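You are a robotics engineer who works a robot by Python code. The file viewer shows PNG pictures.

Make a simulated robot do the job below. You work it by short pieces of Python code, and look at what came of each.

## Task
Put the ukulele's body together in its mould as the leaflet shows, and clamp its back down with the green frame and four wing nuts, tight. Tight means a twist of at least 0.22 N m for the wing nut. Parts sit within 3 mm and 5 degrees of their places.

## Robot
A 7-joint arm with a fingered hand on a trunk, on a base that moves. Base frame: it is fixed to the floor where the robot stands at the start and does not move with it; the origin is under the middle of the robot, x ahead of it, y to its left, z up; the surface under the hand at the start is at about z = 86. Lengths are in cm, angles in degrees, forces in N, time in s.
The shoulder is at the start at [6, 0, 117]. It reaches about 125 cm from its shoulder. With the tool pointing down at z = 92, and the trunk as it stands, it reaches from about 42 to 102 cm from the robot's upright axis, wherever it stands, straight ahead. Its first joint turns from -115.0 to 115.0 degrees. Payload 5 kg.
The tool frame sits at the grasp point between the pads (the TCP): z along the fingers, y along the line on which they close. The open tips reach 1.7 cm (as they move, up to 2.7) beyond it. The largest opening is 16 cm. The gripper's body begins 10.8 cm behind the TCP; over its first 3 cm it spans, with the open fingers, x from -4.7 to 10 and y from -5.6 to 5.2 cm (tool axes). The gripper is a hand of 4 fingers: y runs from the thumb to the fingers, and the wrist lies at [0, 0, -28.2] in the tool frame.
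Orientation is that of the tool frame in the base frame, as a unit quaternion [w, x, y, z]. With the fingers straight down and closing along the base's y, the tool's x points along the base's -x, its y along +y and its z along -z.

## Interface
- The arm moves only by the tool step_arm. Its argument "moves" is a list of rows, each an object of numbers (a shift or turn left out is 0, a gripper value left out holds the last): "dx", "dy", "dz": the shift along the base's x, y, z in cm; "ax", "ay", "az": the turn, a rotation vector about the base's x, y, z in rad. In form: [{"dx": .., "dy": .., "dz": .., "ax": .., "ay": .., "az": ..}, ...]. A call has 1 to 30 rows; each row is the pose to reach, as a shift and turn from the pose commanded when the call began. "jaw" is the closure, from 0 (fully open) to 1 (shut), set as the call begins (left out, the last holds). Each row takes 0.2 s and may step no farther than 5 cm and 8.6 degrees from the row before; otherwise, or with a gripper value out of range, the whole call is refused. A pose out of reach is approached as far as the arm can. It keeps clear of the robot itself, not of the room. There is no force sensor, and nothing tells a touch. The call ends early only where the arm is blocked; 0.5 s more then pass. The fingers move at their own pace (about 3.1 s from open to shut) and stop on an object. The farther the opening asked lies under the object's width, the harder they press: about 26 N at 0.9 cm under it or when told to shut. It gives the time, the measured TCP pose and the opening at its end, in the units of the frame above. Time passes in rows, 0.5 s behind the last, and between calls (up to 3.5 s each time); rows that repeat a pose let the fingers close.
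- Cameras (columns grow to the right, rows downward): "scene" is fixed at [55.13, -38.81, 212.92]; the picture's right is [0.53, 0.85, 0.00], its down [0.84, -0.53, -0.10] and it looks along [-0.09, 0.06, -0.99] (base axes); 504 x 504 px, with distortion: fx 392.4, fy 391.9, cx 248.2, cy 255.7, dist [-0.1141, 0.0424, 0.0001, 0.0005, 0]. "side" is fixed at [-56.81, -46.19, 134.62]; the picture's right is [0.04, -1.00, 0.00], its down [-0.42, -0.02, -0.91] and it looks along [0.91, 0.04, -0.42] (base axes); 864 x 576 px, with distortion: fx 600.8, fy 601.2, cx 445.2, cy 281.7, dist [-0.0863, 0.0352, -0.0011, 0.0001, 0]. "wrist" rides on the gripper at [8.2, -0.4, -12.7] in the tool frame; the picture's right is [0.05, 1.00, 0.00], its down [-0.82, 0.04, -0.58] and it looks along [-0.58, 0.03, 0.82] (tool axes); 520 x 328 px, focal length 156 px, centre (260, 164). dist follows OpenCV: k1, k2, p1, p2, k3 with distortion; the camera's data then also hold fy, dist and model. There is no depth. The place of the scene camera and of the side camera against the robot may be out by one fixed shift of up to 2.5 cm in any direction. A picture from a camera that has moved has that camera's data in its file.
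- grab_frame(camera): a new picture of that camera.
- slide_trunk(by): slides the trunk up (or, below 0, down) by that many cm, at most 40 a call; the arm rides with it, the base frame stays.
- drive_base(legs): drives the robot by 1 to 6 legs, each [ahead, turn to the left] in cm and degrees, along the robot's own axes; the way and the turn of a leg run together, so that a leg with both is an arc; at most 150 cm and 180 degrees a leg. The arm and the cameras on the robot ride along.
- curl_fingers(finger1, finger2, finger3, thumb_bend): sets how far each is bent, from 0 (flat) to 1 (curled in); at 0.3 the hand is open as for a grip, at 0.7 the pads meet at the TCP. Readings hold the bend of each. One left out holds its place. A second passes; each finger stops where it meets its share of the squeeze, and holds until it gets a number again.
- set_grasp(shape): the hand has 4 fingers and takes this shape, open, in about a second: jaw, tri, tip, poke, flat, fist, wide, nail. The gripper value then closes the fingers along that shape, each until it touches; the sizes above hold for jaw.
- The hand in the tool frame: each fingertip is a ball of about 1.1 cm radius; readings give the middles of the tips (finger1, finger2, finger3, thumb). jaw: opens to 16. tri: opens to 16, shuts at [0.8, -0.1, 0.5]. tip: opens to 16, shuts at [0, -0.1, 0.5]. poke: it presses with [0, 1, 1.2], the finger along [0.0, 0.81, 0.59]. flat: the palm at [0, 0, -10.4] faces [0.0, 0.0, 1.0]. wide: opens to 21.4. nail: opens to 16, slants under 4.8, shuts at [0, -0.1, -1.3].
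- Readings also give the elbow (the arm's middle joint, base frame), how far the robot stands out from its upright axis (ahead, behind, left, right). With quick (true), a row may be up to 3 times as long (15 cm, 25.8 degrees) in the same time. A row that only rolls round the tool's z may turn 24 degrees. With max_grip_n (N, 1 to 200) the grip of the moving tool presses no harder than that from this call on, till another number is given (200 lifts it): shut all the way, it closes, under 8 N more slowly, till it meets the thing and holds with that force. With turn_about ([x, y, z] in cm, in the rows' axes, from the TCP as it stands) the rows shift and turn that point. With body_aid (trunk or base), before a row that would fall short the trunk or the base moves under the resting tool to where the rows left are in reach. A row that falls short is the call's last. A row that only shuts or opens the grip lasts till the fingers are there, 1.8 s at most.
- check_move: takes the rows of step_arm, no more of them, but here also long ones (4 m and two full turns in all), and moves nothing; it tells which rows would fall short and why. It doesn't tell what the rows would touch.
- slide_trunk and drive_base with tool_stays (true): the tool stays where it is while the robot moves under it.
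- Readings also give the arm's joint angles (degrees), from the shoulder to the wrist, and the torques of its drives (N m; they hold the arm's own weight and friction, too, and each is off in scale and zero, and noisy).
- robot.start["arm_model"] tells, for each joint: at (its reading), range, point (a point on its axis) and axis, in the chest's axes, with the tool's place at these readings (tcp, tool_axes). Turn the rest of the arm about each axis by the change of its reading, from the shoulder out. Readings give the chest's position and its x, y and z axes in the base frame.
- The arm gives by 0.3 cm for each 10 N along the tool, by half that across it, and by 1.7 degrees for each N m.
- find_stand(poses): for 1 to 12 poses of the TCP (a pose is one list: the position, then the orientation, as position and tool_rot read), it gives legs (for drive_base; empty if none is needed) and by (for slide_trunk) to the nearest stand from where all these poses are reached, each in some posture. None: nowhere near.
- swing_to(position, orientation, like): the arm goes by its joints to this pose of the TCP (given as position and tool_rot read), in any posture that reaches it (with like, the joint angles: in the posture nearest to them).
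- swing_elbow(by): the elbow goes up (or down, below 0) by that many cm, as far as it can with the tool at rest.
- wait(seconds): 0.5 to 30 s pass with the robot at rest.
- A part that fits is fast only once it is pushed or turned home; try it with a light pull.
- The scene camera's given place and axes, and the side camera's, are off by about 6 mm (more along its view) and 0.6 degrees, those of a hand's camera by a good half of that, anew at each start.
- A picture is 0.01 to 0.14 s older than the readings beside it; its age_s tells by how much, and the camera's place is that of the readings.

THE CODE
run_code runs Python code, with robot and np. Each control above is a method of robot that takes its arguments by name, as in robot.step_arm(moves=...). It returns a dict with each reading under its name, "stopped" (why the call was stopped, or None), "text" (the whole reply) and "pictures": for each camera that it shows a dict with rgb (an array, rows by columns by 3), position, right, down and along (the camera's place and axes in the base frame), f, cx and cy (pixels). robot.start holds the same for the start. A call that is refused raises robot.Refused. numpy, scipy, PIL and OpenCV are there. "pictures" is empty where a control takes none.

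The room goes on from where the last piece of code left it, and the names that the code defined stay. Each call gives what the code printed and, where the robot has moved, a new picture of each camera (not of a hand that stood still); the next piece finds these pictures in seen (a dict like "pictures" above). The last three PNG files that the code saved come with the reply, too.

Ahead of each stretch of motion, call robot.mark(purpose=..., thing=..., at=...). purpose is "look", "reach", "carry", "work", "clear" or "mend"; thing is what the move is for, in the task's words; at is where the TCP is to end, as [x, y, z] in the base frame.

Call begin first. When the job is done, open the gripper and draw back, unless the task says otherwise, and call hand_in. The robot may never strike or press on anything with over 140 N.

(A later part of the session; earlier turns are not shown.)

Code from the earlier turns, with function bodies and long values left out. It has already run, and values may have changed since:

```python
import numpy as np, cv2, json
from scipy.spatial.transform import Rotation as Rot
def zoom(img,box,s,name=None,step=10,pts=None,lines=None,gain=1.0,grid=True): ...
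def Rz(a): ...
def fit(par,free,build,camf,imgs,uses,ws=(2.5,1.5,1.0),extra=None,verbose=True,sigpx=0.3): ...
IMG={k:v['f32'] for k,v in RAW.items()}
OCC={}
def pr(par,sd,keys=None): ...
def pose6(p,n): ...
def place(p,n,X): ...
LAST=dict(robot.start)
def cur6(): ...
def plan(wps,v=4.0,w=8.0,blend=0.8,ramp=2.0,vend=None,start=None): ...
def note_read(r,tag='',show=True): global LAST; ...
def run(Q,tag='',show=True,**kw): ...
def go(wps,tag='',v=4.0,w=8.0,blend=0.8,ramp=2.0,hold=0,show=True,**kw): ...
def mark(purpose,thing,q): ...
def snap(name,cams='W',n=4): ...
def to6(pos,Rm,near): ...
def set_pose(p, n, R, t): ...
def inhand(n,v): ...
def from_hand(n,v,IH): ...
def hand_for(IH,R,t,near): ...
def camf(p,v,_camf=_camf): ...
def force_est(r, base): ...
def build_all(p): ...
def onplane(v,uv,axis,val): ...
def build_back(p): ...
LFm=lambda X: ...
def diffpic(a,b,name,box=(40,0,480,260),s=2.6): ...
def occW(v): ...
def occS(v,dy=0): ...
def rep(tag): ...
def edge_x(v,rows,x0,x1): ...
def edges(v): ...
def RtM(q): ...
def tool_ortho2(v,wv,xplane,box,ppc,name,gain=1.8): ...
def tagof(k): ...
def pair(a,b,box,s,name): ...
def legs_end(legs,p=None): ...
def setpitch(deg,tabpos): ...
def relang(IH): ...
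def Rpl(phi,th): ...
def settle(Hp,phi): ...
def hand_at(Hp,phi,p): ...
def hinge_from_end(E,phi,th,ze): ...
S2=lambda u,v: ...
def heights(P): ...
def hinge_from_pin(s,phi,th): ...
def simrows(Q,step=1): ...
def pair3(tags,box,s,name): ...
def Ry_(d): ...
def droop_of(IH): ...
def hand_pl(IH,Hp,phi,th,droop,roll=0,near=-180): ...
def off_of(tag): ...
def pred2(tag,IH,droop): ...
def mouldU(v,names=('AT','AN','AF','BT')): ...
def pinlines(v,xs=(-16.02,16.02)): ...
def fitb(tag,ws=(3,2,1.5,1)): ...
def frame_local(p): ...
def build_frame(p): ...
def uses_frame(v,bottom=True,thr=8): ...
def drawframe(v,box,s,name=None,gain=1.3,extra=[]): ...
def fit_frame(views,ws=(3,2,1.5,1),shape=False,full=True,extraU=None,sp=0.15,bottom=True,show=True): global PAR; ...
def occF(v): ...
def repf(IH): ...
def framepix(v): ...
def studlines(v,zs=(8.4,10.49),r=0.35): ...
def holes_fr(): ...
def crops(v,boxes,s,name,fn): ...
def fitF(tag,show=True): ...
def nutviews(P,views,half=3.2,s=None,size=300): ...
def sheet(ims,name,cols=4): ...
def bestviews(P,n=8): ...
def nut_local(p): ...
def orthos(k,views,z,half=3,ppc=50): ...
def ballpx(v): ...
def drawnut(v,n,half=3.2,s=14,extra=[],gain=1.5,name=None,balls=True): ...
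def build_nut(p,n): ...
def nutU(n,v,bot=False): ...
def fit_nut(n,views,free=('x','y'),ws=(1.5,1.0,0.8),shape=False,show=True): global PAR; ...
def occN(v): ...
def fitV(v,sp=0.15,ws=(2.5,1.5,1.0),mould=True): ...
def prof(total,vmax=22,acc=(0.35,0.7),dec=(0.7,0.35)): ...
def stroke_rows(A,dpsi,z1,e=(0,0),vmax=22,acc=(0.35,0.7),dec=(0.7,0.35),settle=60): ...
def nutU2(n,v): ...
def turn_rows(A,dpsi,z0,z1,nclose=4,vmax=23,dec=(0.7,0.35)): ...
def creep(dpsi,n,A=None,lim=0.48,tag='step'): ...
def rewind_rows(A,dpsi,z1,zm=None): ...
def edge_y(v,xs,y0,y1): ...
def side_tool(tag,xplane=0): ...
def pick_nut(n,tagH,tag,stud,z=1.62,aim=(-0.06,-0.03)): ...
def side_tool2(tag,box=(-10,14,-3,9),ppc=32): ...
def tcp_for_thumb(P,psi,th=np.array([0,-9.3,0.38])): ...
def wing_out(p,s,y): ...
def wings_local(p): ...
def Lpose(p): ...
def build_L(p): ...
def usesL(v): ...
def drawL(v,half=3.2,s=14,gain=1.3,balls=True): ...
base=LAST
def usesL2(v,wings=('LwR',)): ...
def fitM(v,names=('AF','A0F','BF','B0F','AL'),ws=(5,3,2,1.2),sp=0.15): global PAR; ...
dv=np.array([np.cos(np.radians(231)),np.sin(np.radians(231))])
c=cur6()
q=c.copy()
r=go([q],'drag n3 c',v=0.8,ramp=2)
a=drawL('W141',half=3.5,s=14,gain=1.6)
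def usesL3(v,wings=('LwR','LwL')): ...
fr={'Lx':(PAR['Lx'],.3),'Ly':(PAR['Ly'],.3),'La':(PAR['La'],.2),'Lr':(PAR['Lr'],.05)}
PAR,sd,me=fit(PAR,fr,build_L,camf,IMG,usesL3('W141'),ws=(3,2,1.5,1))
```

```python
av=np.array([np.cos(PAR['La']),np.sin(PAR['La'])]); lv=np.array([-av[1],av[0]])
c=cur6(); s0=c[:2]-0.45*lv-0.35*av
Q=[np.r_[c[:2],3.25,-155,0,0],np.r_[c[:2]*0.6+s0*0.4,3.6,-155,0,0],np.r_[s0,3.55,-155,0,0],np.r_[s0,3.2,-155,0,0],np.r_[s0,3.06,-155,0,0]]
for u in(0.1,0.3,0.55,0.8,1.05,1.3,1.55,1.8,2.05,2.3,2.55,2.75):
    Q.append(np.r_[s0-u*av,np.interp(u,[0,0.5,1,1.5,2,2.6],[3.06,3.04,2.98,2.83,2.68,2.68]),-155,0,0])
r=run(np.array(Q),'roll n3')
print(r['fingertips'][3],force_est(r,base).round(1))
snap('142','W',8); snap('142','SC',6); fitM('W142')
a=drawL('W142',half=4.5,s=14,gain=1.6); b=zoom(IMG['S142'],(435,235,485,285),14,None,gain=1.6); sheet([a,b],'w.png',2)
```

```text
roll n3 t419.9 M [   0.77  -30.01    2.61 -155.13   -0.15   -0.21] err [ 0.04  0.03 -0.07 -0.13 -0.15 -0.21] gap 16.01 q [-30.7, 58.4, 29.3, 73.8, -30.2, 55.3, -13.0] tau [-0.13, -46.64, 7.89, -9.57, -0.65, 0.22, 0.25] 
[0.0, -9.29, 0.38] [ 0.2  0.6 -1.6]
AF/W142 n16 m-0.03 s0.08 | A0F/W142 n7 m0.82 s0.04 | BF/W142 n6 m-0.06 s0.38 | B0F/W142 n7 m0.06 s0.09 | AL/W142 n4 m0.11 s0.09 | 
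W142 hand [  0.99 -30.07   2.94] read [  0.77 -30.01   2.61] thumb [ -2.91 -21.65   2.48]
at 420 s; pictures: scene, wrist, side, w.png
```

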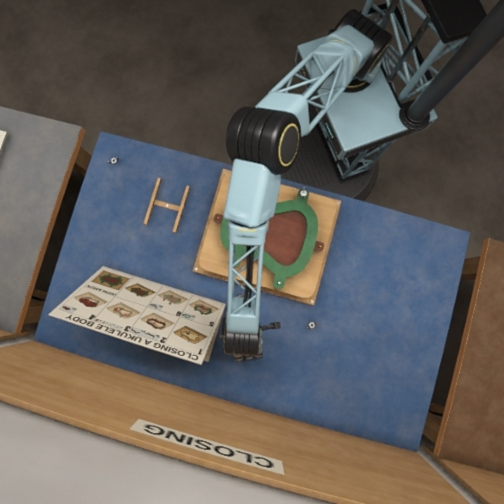

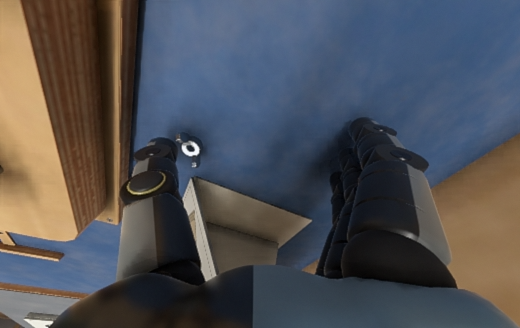

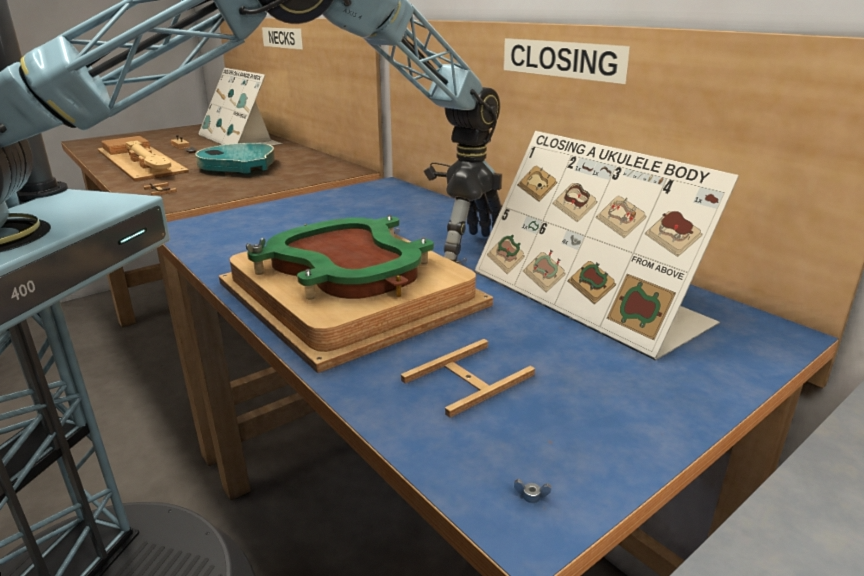

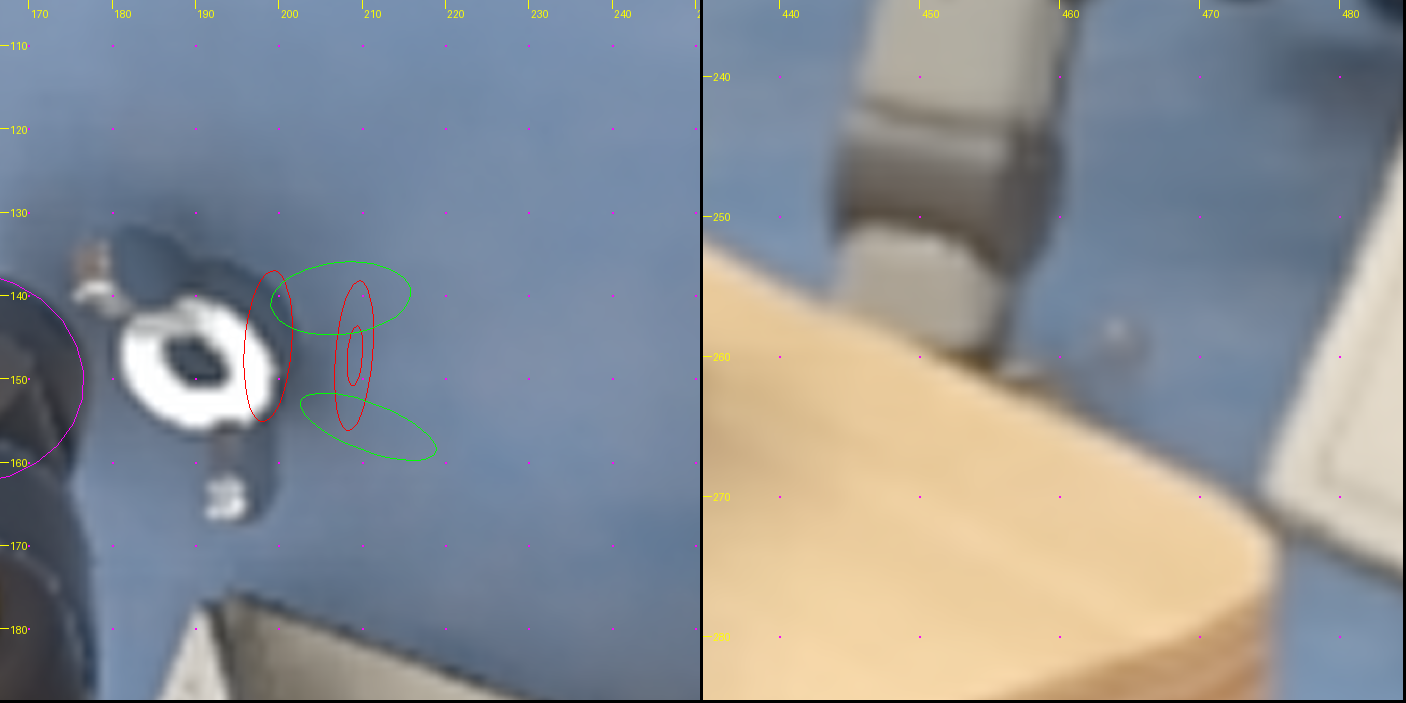

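```python
def drawnut(v,n,half=3.2,s=14,extra=[],gain=1.5,name=None,balls=True):
    c=camf(PAR,v); L=[(c.proj(place(PAR,n,X)),(255,0,0) if k!='bot' else (255,128,0)) for k,X in nut_local(PAR).items()]
    for X in wings_local(PAR):
        X=X[(np.abs(X[:,0])>0.93)]; uv=c.proj(place(PAR,n,X)); L+=[([uv[i],uv[i+1]],(0,255,0)) for i in range(len(uv)-1) if np.linalg.norm(X[i]-X[i+1])<0.3 and i%2==0]
    if v[0]=='W' and balls: L+=[(b,(255,0,255)) for b in ballpx(v)]
    uv=c.proj(place(PAR,n,[[0,0,1.0]]))[0]; u2=c.proj(place(PAR,n,[[0,0,1.0]])+c.R[0]*half)[0]; h=int(round(np.linalg.norm(u2-uv)))
    return zoom(IMG[v],(int(uv[0])-h,int(uv[1])-h,int(uv[0])+h,int(uv[1])+h),s*25/h,name,lines=L+list(extra),gain=gain)
p0=onplane('W142',(190,148),2,1.07); w1=onplane('W142',(177.5,138),2,1.95); w2=onplane('W142',(193.5,164.5),2,1.95); print(p0,w1,w2,np.degrees(np.arctan2(*(w1-w2)[1::-1])))
set_pose(PAR,'n3',Rz(np.arctan2(*(w1-w2)[1::-1])),np.r_[p0[:2],0]); fit_nut('n3',['W142'])
drawnut('W142','n3',half=3,s=18,name='w.png')
```

```text
[ -2.518 -23.69    1.07 ] [ -1.335 -22.536   1.95 ] [ -3.718 -24.66    1.95 ] 41.71309987102303
n3top/W142 n24 m0.19 s0.24 | n3hole/W142 n37 m-0.26 s0.28 | 
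{'n3x': (-2.542, 0.009), 'n3y': (-23.686, 0.01)}
at 420 s; pictures: w.png
```

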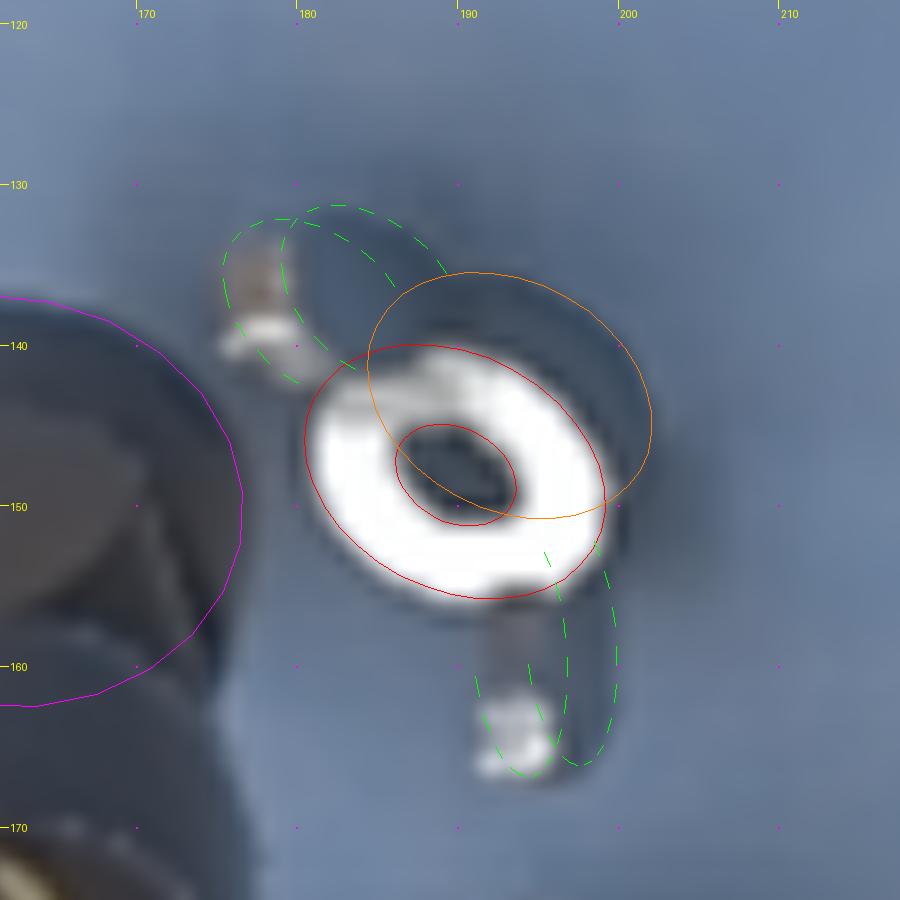

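```python
print('leaflet corner',onplane('W142',(190.5,177),2,0).round(2),onplane('W142',(194,176),2,0).round(2))
LEAN=np.radians(4.5)
def wing_pose(P,psi,zc):
    # hand pose (true) with the nut's axis through P at tool x=+1.5, the two pinch balls level at height zc
    R0=RtM(np.array([0,0,0,psi,0,0])); R_=R0@Rot.from_rotvec([-LEAN,0,0]).as_matrix()
    return to6(np.r_[P[:2],zc]-R_@np.array([1.5,0.0,0.5]),R_,psi)
q=wing_pose(pose6(PAR,'n3')[1],-138.3,1.55); print(q.round(2),[(RtM(q)@np.array(f)+q[:3]).round(2) for f in([0,1.15,0.6],[0,-1.35,0.4])])
OFF=np.array([0.25,0.0,0.2,0,0,0])
qh=q-OFF; qh[2]=4.5
c=cur6(); Q=np.array([c]*3); Q[:,2]+=[0.4,1.2,1.9]
r=run(Q,'thumb up')
mark('reach','wing nut',q)
Q=plan([qh],v=0.9,w=3,ramp=2); Q=np.vstack([Q]+[Q[-1:]]*max(0,12-len(Q))); print(len(Q))
r=run(Q,'over n3 wing',jaw=0.91)
print(r['fingertips'],r['bend'])
snap('143','W',8); snap('143','SC',6); fitM('W143'); fit_nut('n3',['W143']); print(inhand('n3','W143')[1].round(3),off_of('143').round(2))
drawnut('W143','n3',half=4,s=18,name='w.png')
```

```text
leaflet corner [ -7.56 -24.59  -0.  ] [ -7.18 -24.94   0.  ]
[  -3.69  -24.65    2.05 -138.3    -3.36   -2.99] [array([ -2.89, -25.55,   1.54]), array([ -4.56, -23.67,   1.54])]
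thumb up t420.9 M [   0.56  -29.94    4.61 -155.13   -0.05   -0.34] err [-0.17  0.1   0.03 -0.13 -0.05 -0.34] gap 16.01 q [-30.5, 57.1, 29.6, 73.9, -29.6, 56.5, -13.3] tau [-0.3, -45.47, 8.2, -11.05, -0.59, 0.25, 0.12] 
12
over n3 wing t423.8 M [  -3.77  -24.62    4.53 -138.29   -3.43   -3.1 ] err [ 0.17  0.04  0.03  0.01 -0.07 -0.11] gap 2.53 q [-19.4, 53.4, 35.8, 86.3, -33.5, 48.2, -30.1] tau [-0.21, -42.26, 8.58, -10.09, -0.55, 0.17, 0.4] 
[[2.98, 1.91, 0.58], [-0.08, 1.87, 0.59], [-2.98, 1.94, 0.64], [-0.03, -2.77, 0.32]] [0.66, 0.66, 0.66, 0.62]
AF/W143 n14 m-0.01 s0.03 | A0F/W143 n15 m0.00 s0.08 | BF/W143 n13 m-0.37 s0.31 | B0F/W143 n13 m0.34 s0.29 | AL/W143 n3 m-0.04 s0.01 | 
W143 hand [ -3.78 -24.63   4.55] read [ -3.77 -24.62   4.53] thumb [ -5.62 -22.61   4.01]
n3top/W143 n26 m0.11 s0.16 | n3hole/W143 n37 m-0.07 s0.09 | 
{'n3x': (-2.575, 0.007), 'n3y': (-23.611, 0.007)}
[ 1.578 -0.329  4.539] [ 0.16  0.03  0.05  0.17 -0.2  -0.11]
at 424 s; pictures: scene, wrist, side, w.png
```

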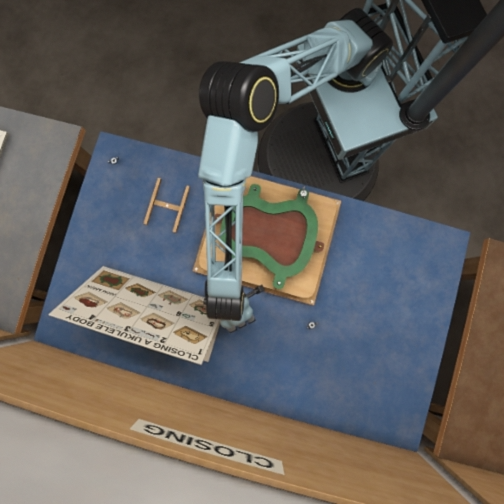

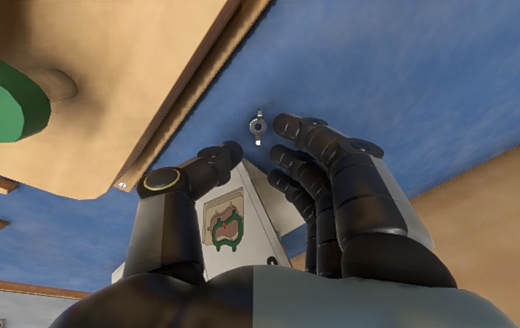

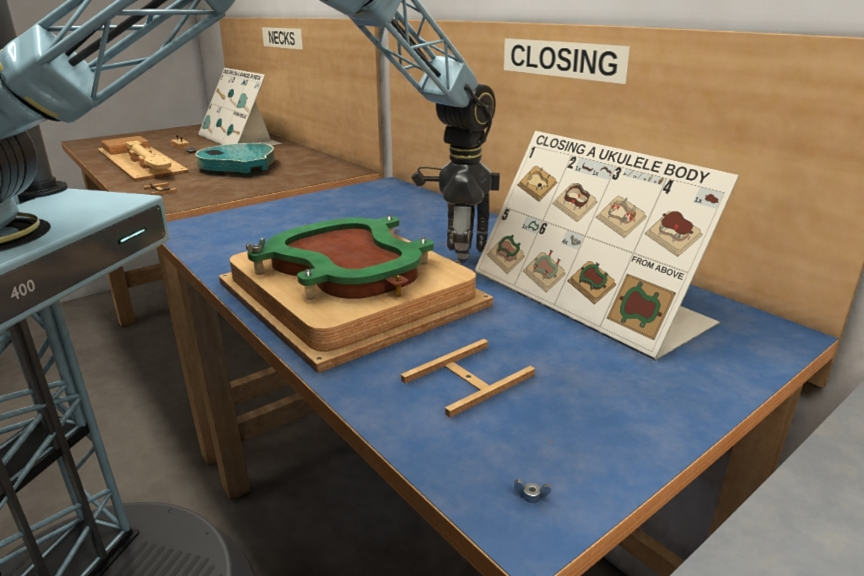

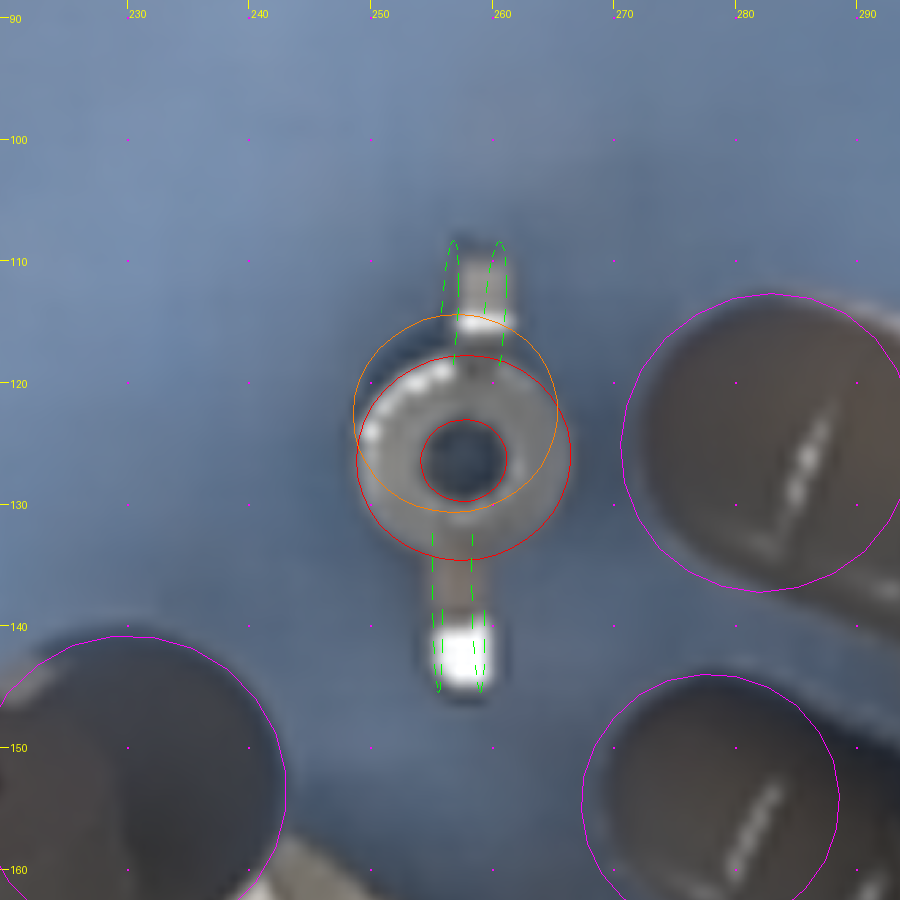

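```python
q=wing_pose(pose6(PAR,'n3')[1],-138.3,1.55); qc=q-np.array([0.16,0.03,0.1,0.1,-0.1,-0.1]); print(qc.round(2))
r=go([qc],'down at wing',v=0.9,ramp=2); print(r['fingertips'],r['bend'])
snap('144','W',4)
r=robot.curl_fingers(finger2=0.76,thumb_bend=0.76); note_read(r,'pinch wing'); print(r['fingertips'],r['bend'])
snap('145','W',6); fitM('W145'); fit_nut('n3',['W145']); print(inhand('n3','W145')[1].round(3),off_of('145').round(2))
sheet([drawnut('W144','n3',half=3.5,s=14),drawnut('W145','n3',half=3.5,s=14)],'w.png',2)
```

```text
[  -3.88  -24.61    1.95 -138.4    -3.26   -2.89]
down at wing t425.1 M [  -3.99  -24.56    1.89 -138.29   -3.43   -3.1 ] err [-0.11  0.05 -0.06  0.11 -0.17 -0.21] gap 1.91 q [-20.0, 55.0, 34.7, 86.4, -34.3, 46.4, -29.7] tau [-1.01, -41.71, 9.56, -9.62, -0.57, 0.22, 0.2] 
[[3.0, 2.0, 0.67], [-0.02, 2.0, 0.58], [-3.07, 2.0, 0.59], [-0.04, -2.22, 0.43]] [0.65, 0.65, 0.65, 0.65]
pinch wing t426.1 M [  -3.93  -24.49    2.03 -138.29   -3.43   -3.1 ] err [-0.05  0.12  0.08  0.11 -0.17 -0.21] gap 2.98 q [-20.0, 55.1, 34.7, 86.4, -34.3, 46.4, -29.7] tau [-0.53, -43.11, 9.71, -9.47, -0.56, 0.23, 0.27] 
[[3.0, 2.0, 0.67], [-0.04, 1.15, 0.3], [-3.07, 2.0, 0.59], [0.07, -1.19, 0.1]] [0.65, 0.71, 0.65, 0.68]
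AF/W145 n14 m0.01 s0.06 | A0F/W145 n15 m-0.00 s0.09 | BF/W145 n13 m-0.59 s0.54 | B0F/W145 n12 m0.32 s0.38 | AL/W145 n2 m0.02 s0.02 | 
W145 hand [ -3.72 -24.58   2.09] read [ -3.93 -24.49   2.03] thumb [ -4.45 -23.66   1.89]
n3top/W145 n26 m0.20 s0.28 | n3hole/W145 n37 m-0.29 s0.23 | 
{'n3x': (-2.599, 0.008), 'n3y': (-23.661, 0.008)}
[ 1.451 -0.11   2.081] [ 0.16  0.03  0.14  0.27 -0.34 -0.22]
at 426 s; pictures: scene, wrist, side, w.png
```

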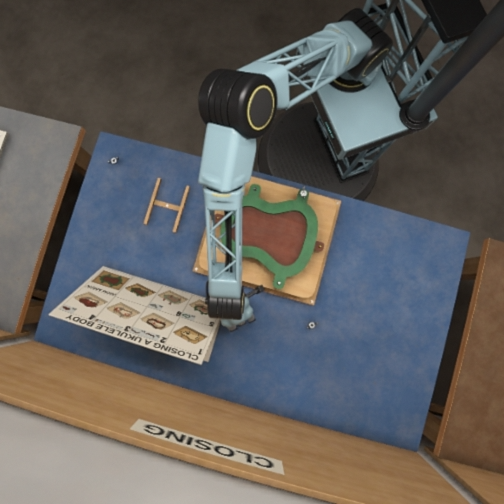

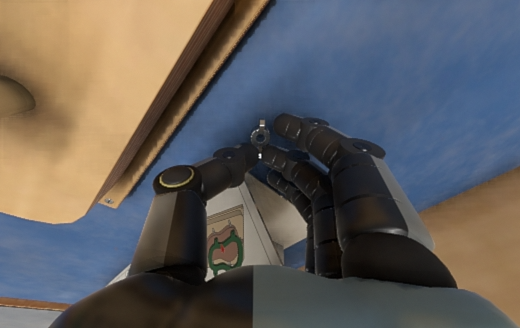

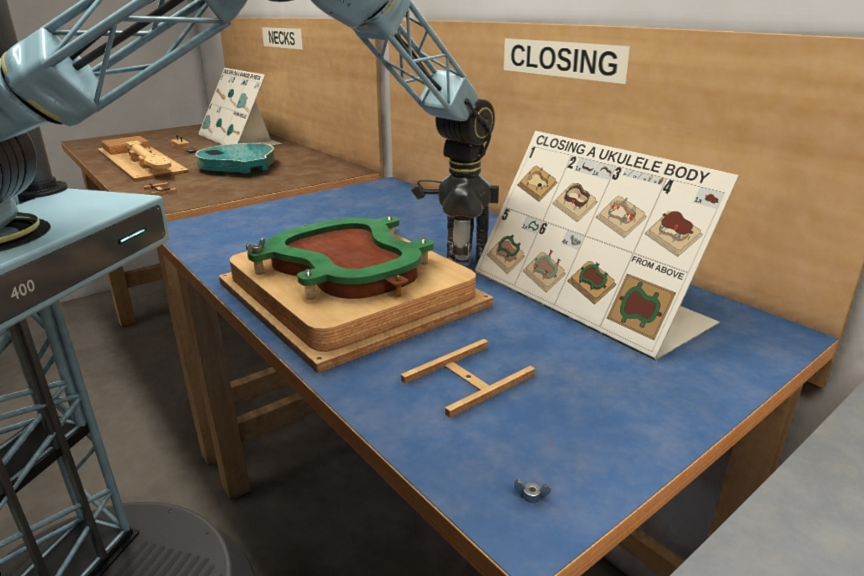

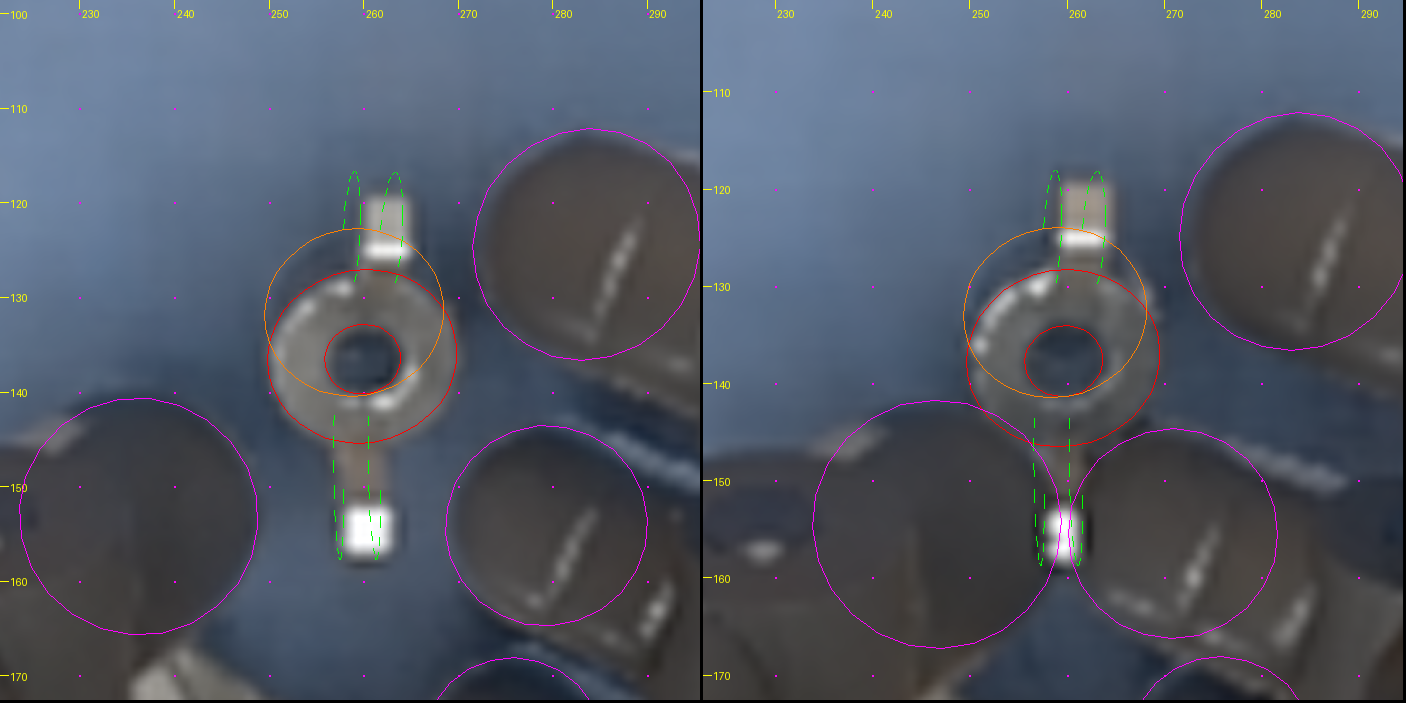

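```python
r=robot.curl_fingers(finger2=0.685,thumb_bend=0.66); note_read(r,'ease'); print(r['fingertips'],r['bend'])
c=cur6(); q=c.copy(); q[2]-=0.33; q[:2]-=0.05*RtM(c)[:2,0]
r=run(np.array([q,q]),'lower'); print(r['fingertips'],r['bend'])
r=robot.curl_fingers(finger2=0.76,thumb_bend=0.76); note_read(r,'pinch wing'); print(r['fingertips'],r['bend'])
snap('146','W',6); fitM('W146'); fit_nut('n3',['W146']); print(inhand('n3','W146')[1].round(3),off_of('146').round(2))
sheet([zoom(IMG[v],(238,112,284,170),14,None,gain=1.7) for v in('W145','W146')],'w.png',2)
```

```text
ease t427.4 M [  -3.93  -24.49    2.04 -138.29   -3.43   -3.1 ] err [-0.05  0.12  0.09  0.11 -0.17 -0.21] gap 3.59 q [-20.0, 55.1, 34.7, 86.4, -34.3, 46.4, -29.7] tau [-1.15, -41.57, 9.3, -8.73, -0.52, 0.18, 0.16] 
[[3.0, 2.0, 0.67], [-0.1, 1.29, 0.55], [-3.07, 2.0, 0.59], [0.0, -2.1, 0.37]] [0.65, 0.69, 0.65, 0.65]
lower t428.3 M [  -3.96  -24.47    2.07 -138.12   -3.2    -2.87] err [-0.05  0.17  0.45  0.28  0.06  0.02] gap 3.54 q [-20.2, 55.1, 34.5, 86.2, -34.3, 46.7, -29.6] tau [-1.38, -37.27, 8.03, -7.55, -0.4, -0.1, 0.2] 
[[3.0, 2.0, 0.67], [-0.02, 1.45, 0.61], [-3.07, 2.0, 0.59], [-0.03, -2.04, 0.4]] [0.65, 0.68, 0.65, 0.67]
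pinch wing t429.2 M [  -3.91  -24.64    1.7  -138.29   -3.32   -2.87] err [ 0.01  0.    0.08  0.11 -0.06  0.02] gap 3.05 q [-20.2, 55.3, 34.5, 86.3, -34.4, 46.4, -29.7] tau [-1.52, -40.5, 9.21, -7.71, -0.43, -0.07, 0.08] 
[[3.0, 2.0, 0.67], [-0.03, 0.91, 0.42], [-3.07, 2.0, 0.59], [0.02, -1.3, 0.22]] [0.65, 0.71, 0.65, 0.68]
AF/W146 n14 m-0.05 s0.04 | A0F/W146 n14 m0.07 s0.07 | BF/W146 n14 m-0.22 s0.38 | B0F/W146 n11 m0.34 s0.61 | AL/W146 n1 m0.03 s0.00 | 
W146 hand [ -3.83 -24.58   1.85] read [ -3.91 -24.64   1.7 ] thumb [ -4.67 -23.61   1.53]
n3top/W146 n24 m0.13 s0.19 | n3hole/W146 n37 m0.02 s0.08 | 
{'n3x': (-2.719, 0.006), 'n3y': (-23.639, 0.006)}
[ 1.457 -0.109  1.848] [ 0.09  0.06  0.23  0.27 -0.25 -0.22]
at 429 s; pictures: scene, wrist, side, w.png
```

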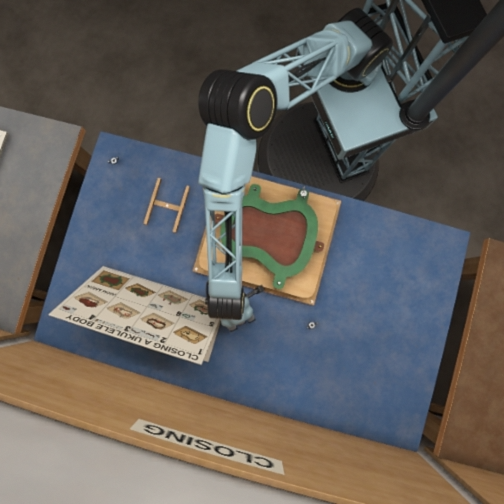

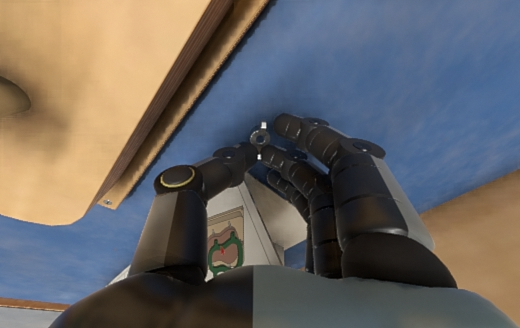

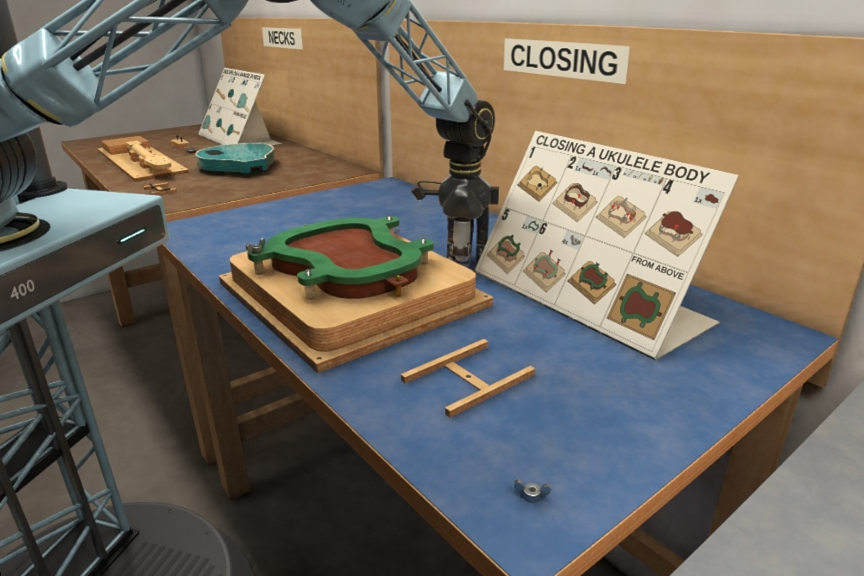

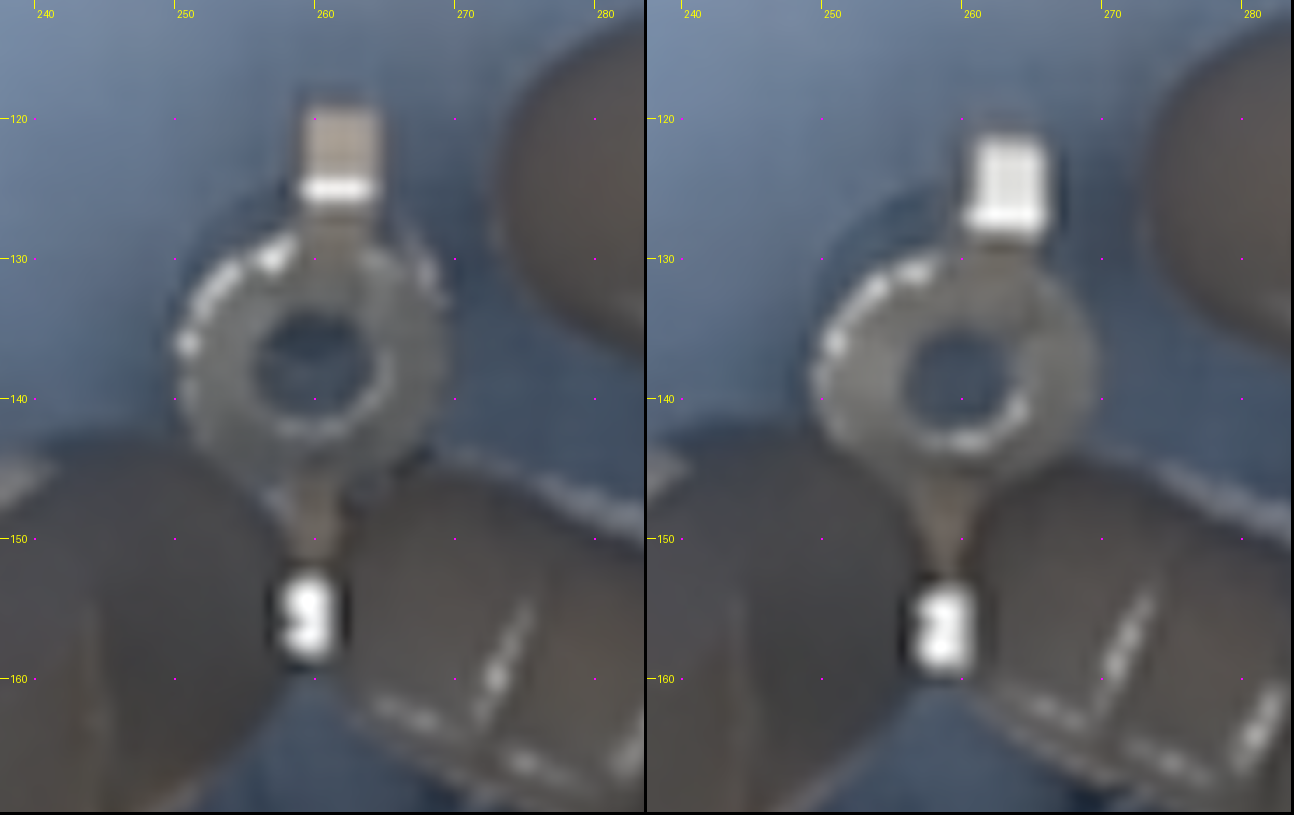

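```python
IHn3=inhand('n3','W146')
mark('carry','wing nut',[-7.5,-11.44,12.3])
Q=np.array([cur6()]*5); Q[:,2]=[1.95,2.5,3.3,4.1,4.6]
r=run(Q,'lift nut'); print(r['fingertips'],r['bend'])
snap('147','W',6); snap('147','S',8)
from_hand('n3','W147',IHn3)
a=zoom(IMG['W146'],(238,112,284,170),11,None,gain=1.7); b=zoom(IMG['W147'],(238,112,284,170),11,None,gain=1.7); sheet([a,b,drawnut('S147','n3',half=4,s=11)],'w.png',3)
```

```text
lift nut t430.6 M [  -3.82  -24.48    4.75 -138.29   -3.43   -2.87] err [ 0.1   0.16  0.15  0.11 -0.17  0.02] gap 3.04 q [-19.5, 53.1, 35.5, 86.4, -33.1, 48.2, -30.3] tau [-0.66, -41.35, 9.61, -9.38, -0.45, 0.28, 0.11] 
[[3.0, 2.0, 0.67], [0.04, 0.98, 0.35], [-3.07, 2.0, 0.59], [0.02, -1.3, 0.22]] [0.65, 0.71, 0.65, 0.68]
at 431 s; pictures: scene, wrist, side, w.png
```

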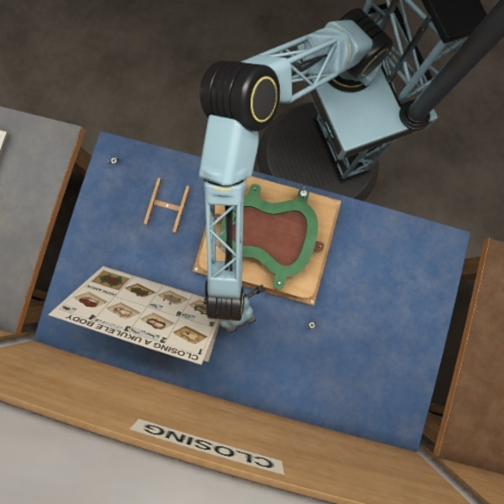

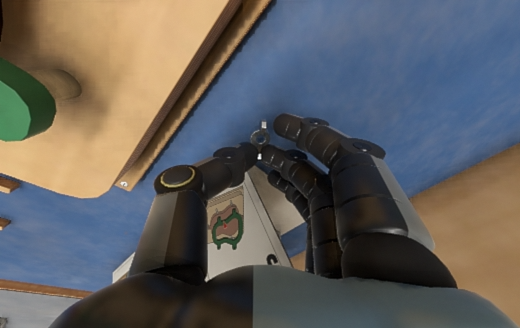

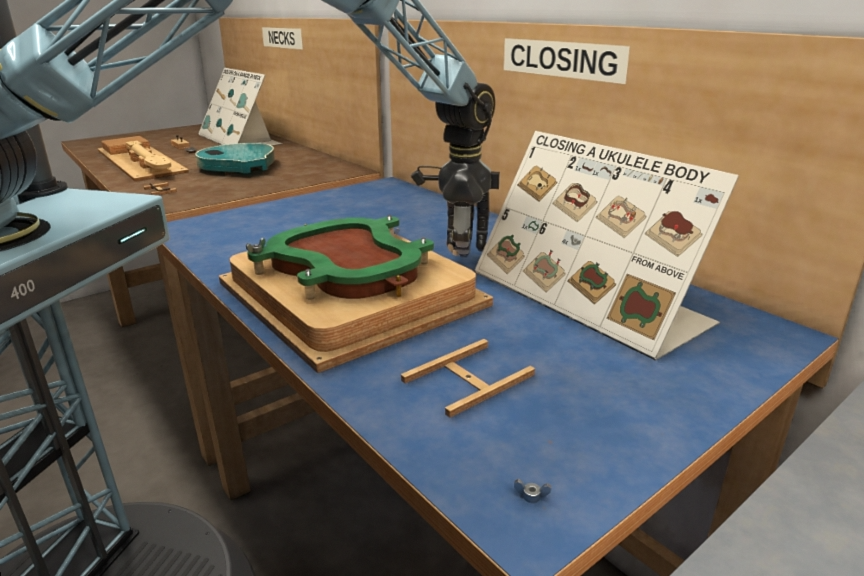

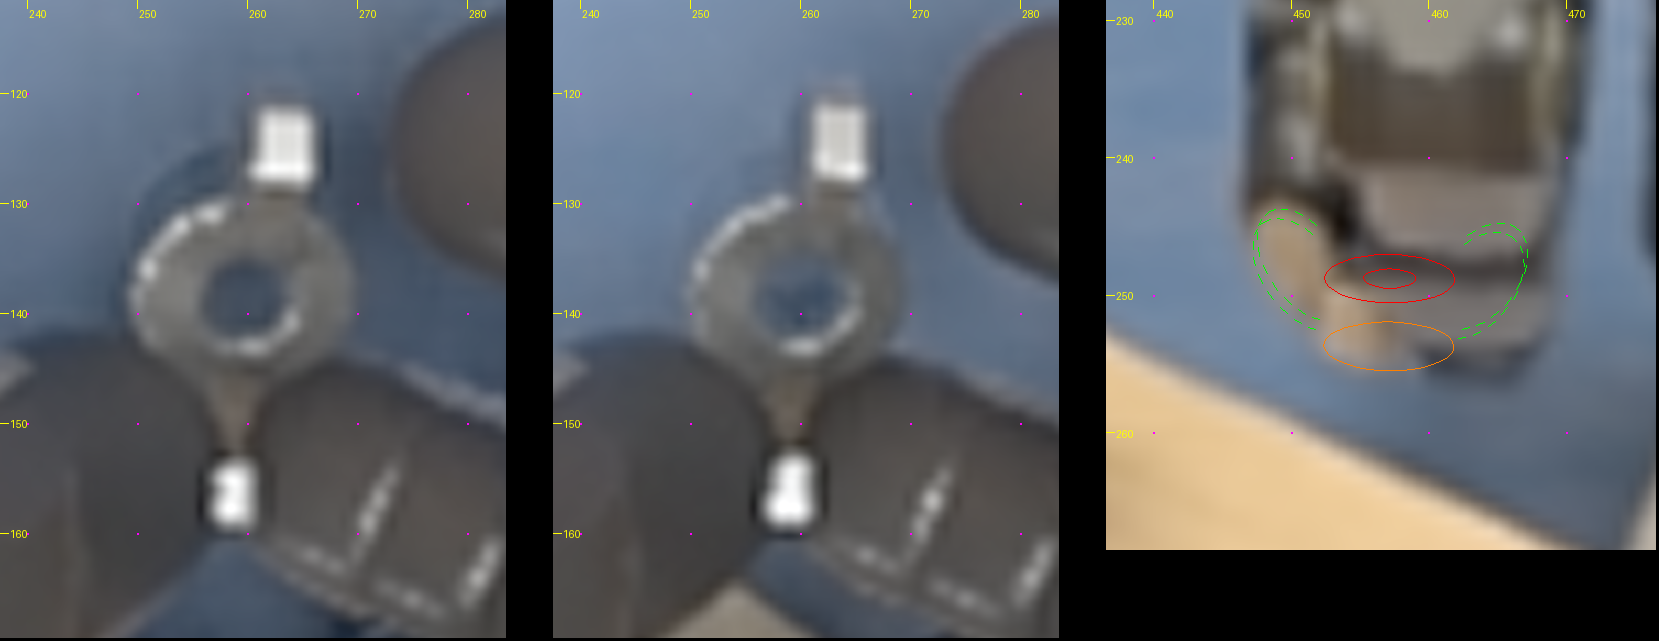

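```python
Rn=Rz(PAR['n3a']); 
qt=hand_for(IHn3,Rn,np.array([-7.5,-11.44,12.6]),-138); print(qt.round(2))
qc=qt-np.array([0.15,0.05,0.17,0.2,-0.2,-0.15])
c=cur6()
r=go([[c[0],c[1]+0.3,12.0,*c[3:]],[qc[0]+2,qc[1]-6,14.7,*qc[3:]],qc],'over FN',v=2.2,blend=0.8)
print(r['fingertips'])
snap('148','W',8); snap('148','SC',10)
def occW(v):
    occN(v); cv2.fillPoly(OCC[v],[np.array([(246,116),(272,116),(272,150),(246,150)],np.int32)],1)
def fitV(v,sp=0.15,ws=(2.5,1.5,1.0),mould=True):
    occW(v)
    om=lambda X,uv:(OCC[v][np.clip(uv[:,1].round().astype(int),0,327),np.clip(uv[:,0].round().astype(int),0,519)]==0)
    me=fit_frame([v],ws=ws,full=None,sp=sp,extraU=(lambda:mouldU(v,('AT','AN','AF','AL'))) if mould else None,show=False)
    cv_={**build_frame(PAR),**build_all(PAR)}; c=camf(PAR,v)
    print(' | '.join('%s n%d m%.2f s%.2f'%(cn,len(i),np.median(rr),1.48*np.median(abs(rr-np.median(rr)))) for cn,v_,i,e,n,wt in me if len(i)>4 for rr in [((c.proj(cv_[cn][i])-e)*n).sum(1)]))
    print('off',off_of(v[1:]).round(2))
fitV('W148')
from_hand('n3','W148',IHn3); fit_nut('n3',['W148']); print(inhand('n3','W148')[1].round(3),pose6(PAR,'n3')[1].round(2),np.degrees([PAR['n3rx'],PAR['n3ry']]).round(1))
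a=drawnut('W148','n3',half=2.8,s=14,extra=studlines('W148',(9.8,10.49),0.37),balls=False,gain=1.3); b=drawnut('S148','n3',half=4.5,s=14,extra=studlines('S148',(9.8,10.49),0.37)); sheet([a,b],'w.png',2)
```

```text
[  -8.62  -12.38   14.45 -138.29   -3.52   -3.1 ]
over FN t433.5 M [  -9.01  -12.33   14.19 -138.29   -3.43   -2.87] err [-0.24  0.1  -0.09  0.21 -0.11  0.08] gap 3.04 q [-5.2, 37.6, 41.2, 103.5, -27.7, 47.0, -36.6] tau [-0.48, -32.82, 7.55, -10.51, -0.62, 0.23, 0.16] 
[[3.0, 2.0, 0.67], [0.04, 0.98, 0.35], [-3.07, 2.0, 0.59], [0.02, -1.3, 0.22]]
Fo n63 m-0.02 s0.21 | Fi n45 m0.05 s0.19 | Fi_b n29 m-0.11 s0.22 | FhFT n14 m-0.06 s0.41 | FlFTb n7 m0.06 s0.07 | FlFTb_b n6 m0.07 s0.09 | FeFT n5 m-0.21 s0.05 | AF n9 m0.36 s0.26 | AL n14 m0.00 s0.12
off [ 0.11  0.14  0.02  0.5  -0.34 -0.16]
n3top/W148 n23 m0.25 s0.27 | n3hole/W148 n20 m-0.09 s0.26 | 
{'n3x': (-7.542, 0.01), 'n3y': (-11.348, 0.009)}
[ 1.463 -0.106  1.848] [ -7.54 -11.35  12.45] [-0.1  0.1]
at 433 s; pictures: scene, wrist, side, w.png
```

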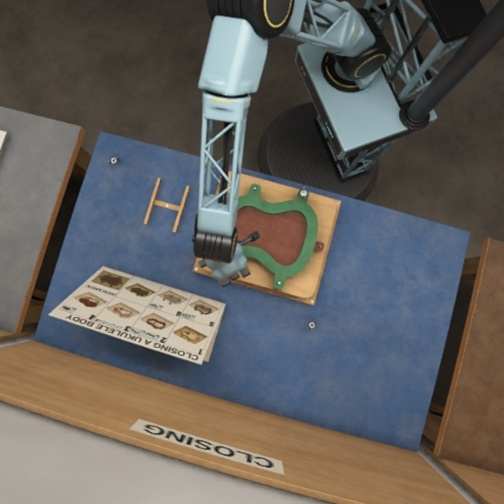

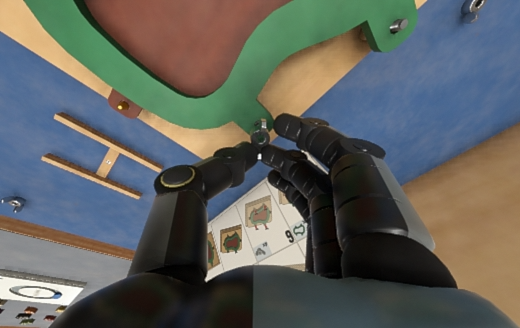

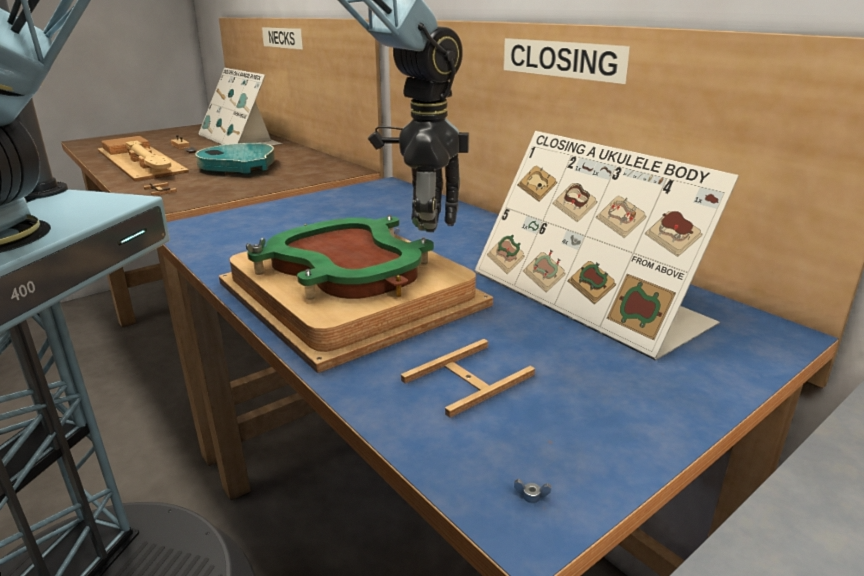

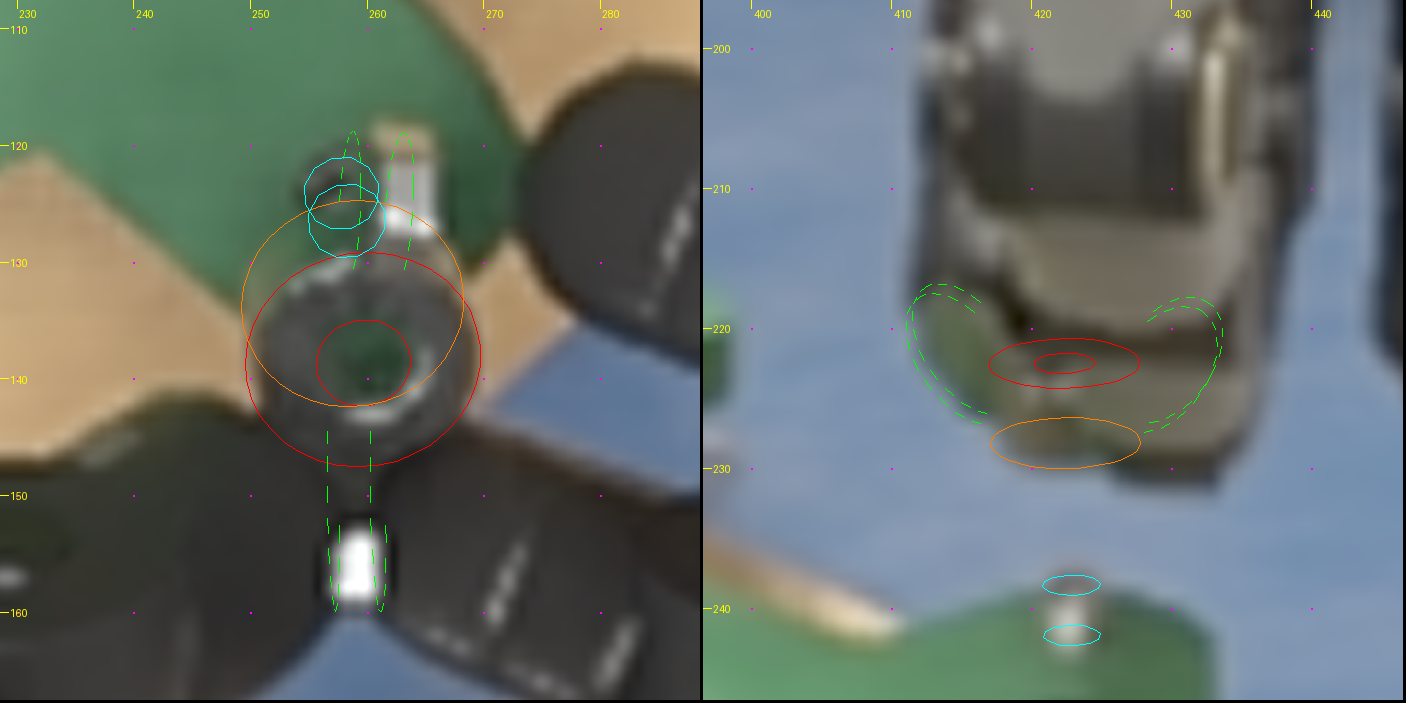

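```python
base=LAST; c=cur6(); q=c.copy(); q[:2]+=(0.05,-0.06); q[2]=12.17
r=go([np.r_[q[:2],13.0,q[3:]],q],'on FN',v=0.55,blend=0.3,ramp=2.5)
print(r['fingertips'],force_est(r,base).round(1))
def look_stud(tag,n,IH,wings=True):
    snap(tag,'W',8); snap(tag,'SC',10); fitV('W'+tag)
    from_hand(n,'W'+tag,IH); fit_nut(n,['W'+tag],show=False); print('in hand',inhand(n,'W'+tag)[1].round(3),'nut',pose6(PAR,n)[1].round(2))
    a=drawnut('W'+tag,n,half=2.8,s=14,extra=studlines('W'+tag,(9.8,10.49),0.37),balls=False,gain=1.5); b=drawnut('S'+tag,n,half=4,s=14,extra=studlines('S'+tag,(9.8,10.49),0.37)); sheet([a,b],'w.png',2)
look_stud('149','n3',IHn3)
```

```text
on FN t435.3 M [  -8.68  -12.4    12.11 -138.29   -3.43   -2.98] err [ 0.04  0.09 -0.06  0.21 -0.11 -0.03] gap 3.04 q [-6.2, 39.0, 40.0, 103.9, -28.8, 45.3, -35.7] tau [-1.06, -34.96, 8.79, -10.2, -0.52, -0.05, 0.24] 
[[3.0, 2.0, 0.67], [-0.03, 0.93, 0.39], [-3.07, 2.0, 0.59], [0.02, -1.3, 0.22]] [ 0.8 -0.8 -2.4]
Fo n61 m-0.03 s0.21 | Fi n43 m0.03 s0.18 | Fi_b n29 m-0.06 s0.22 | FhFT n13 m-0.04 s0.27 | FlFTb n7 m0.02 s0.03 | FlFTb_b n5 m0.10 s0.02 | FeFT n5 m-0.24 s0.12 | AF n8 m0.52 s0.22 | AL n10 m0.01 s0.11
off [ 0.18  0.12  0.07  0.52 -0.19 -0.18]
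in hand [ 1.501 -0.088  1.85 ] nut [ -7.37 -11.41  10.38]
at 435 s; pictures: scene, wrist, side, w.png
```

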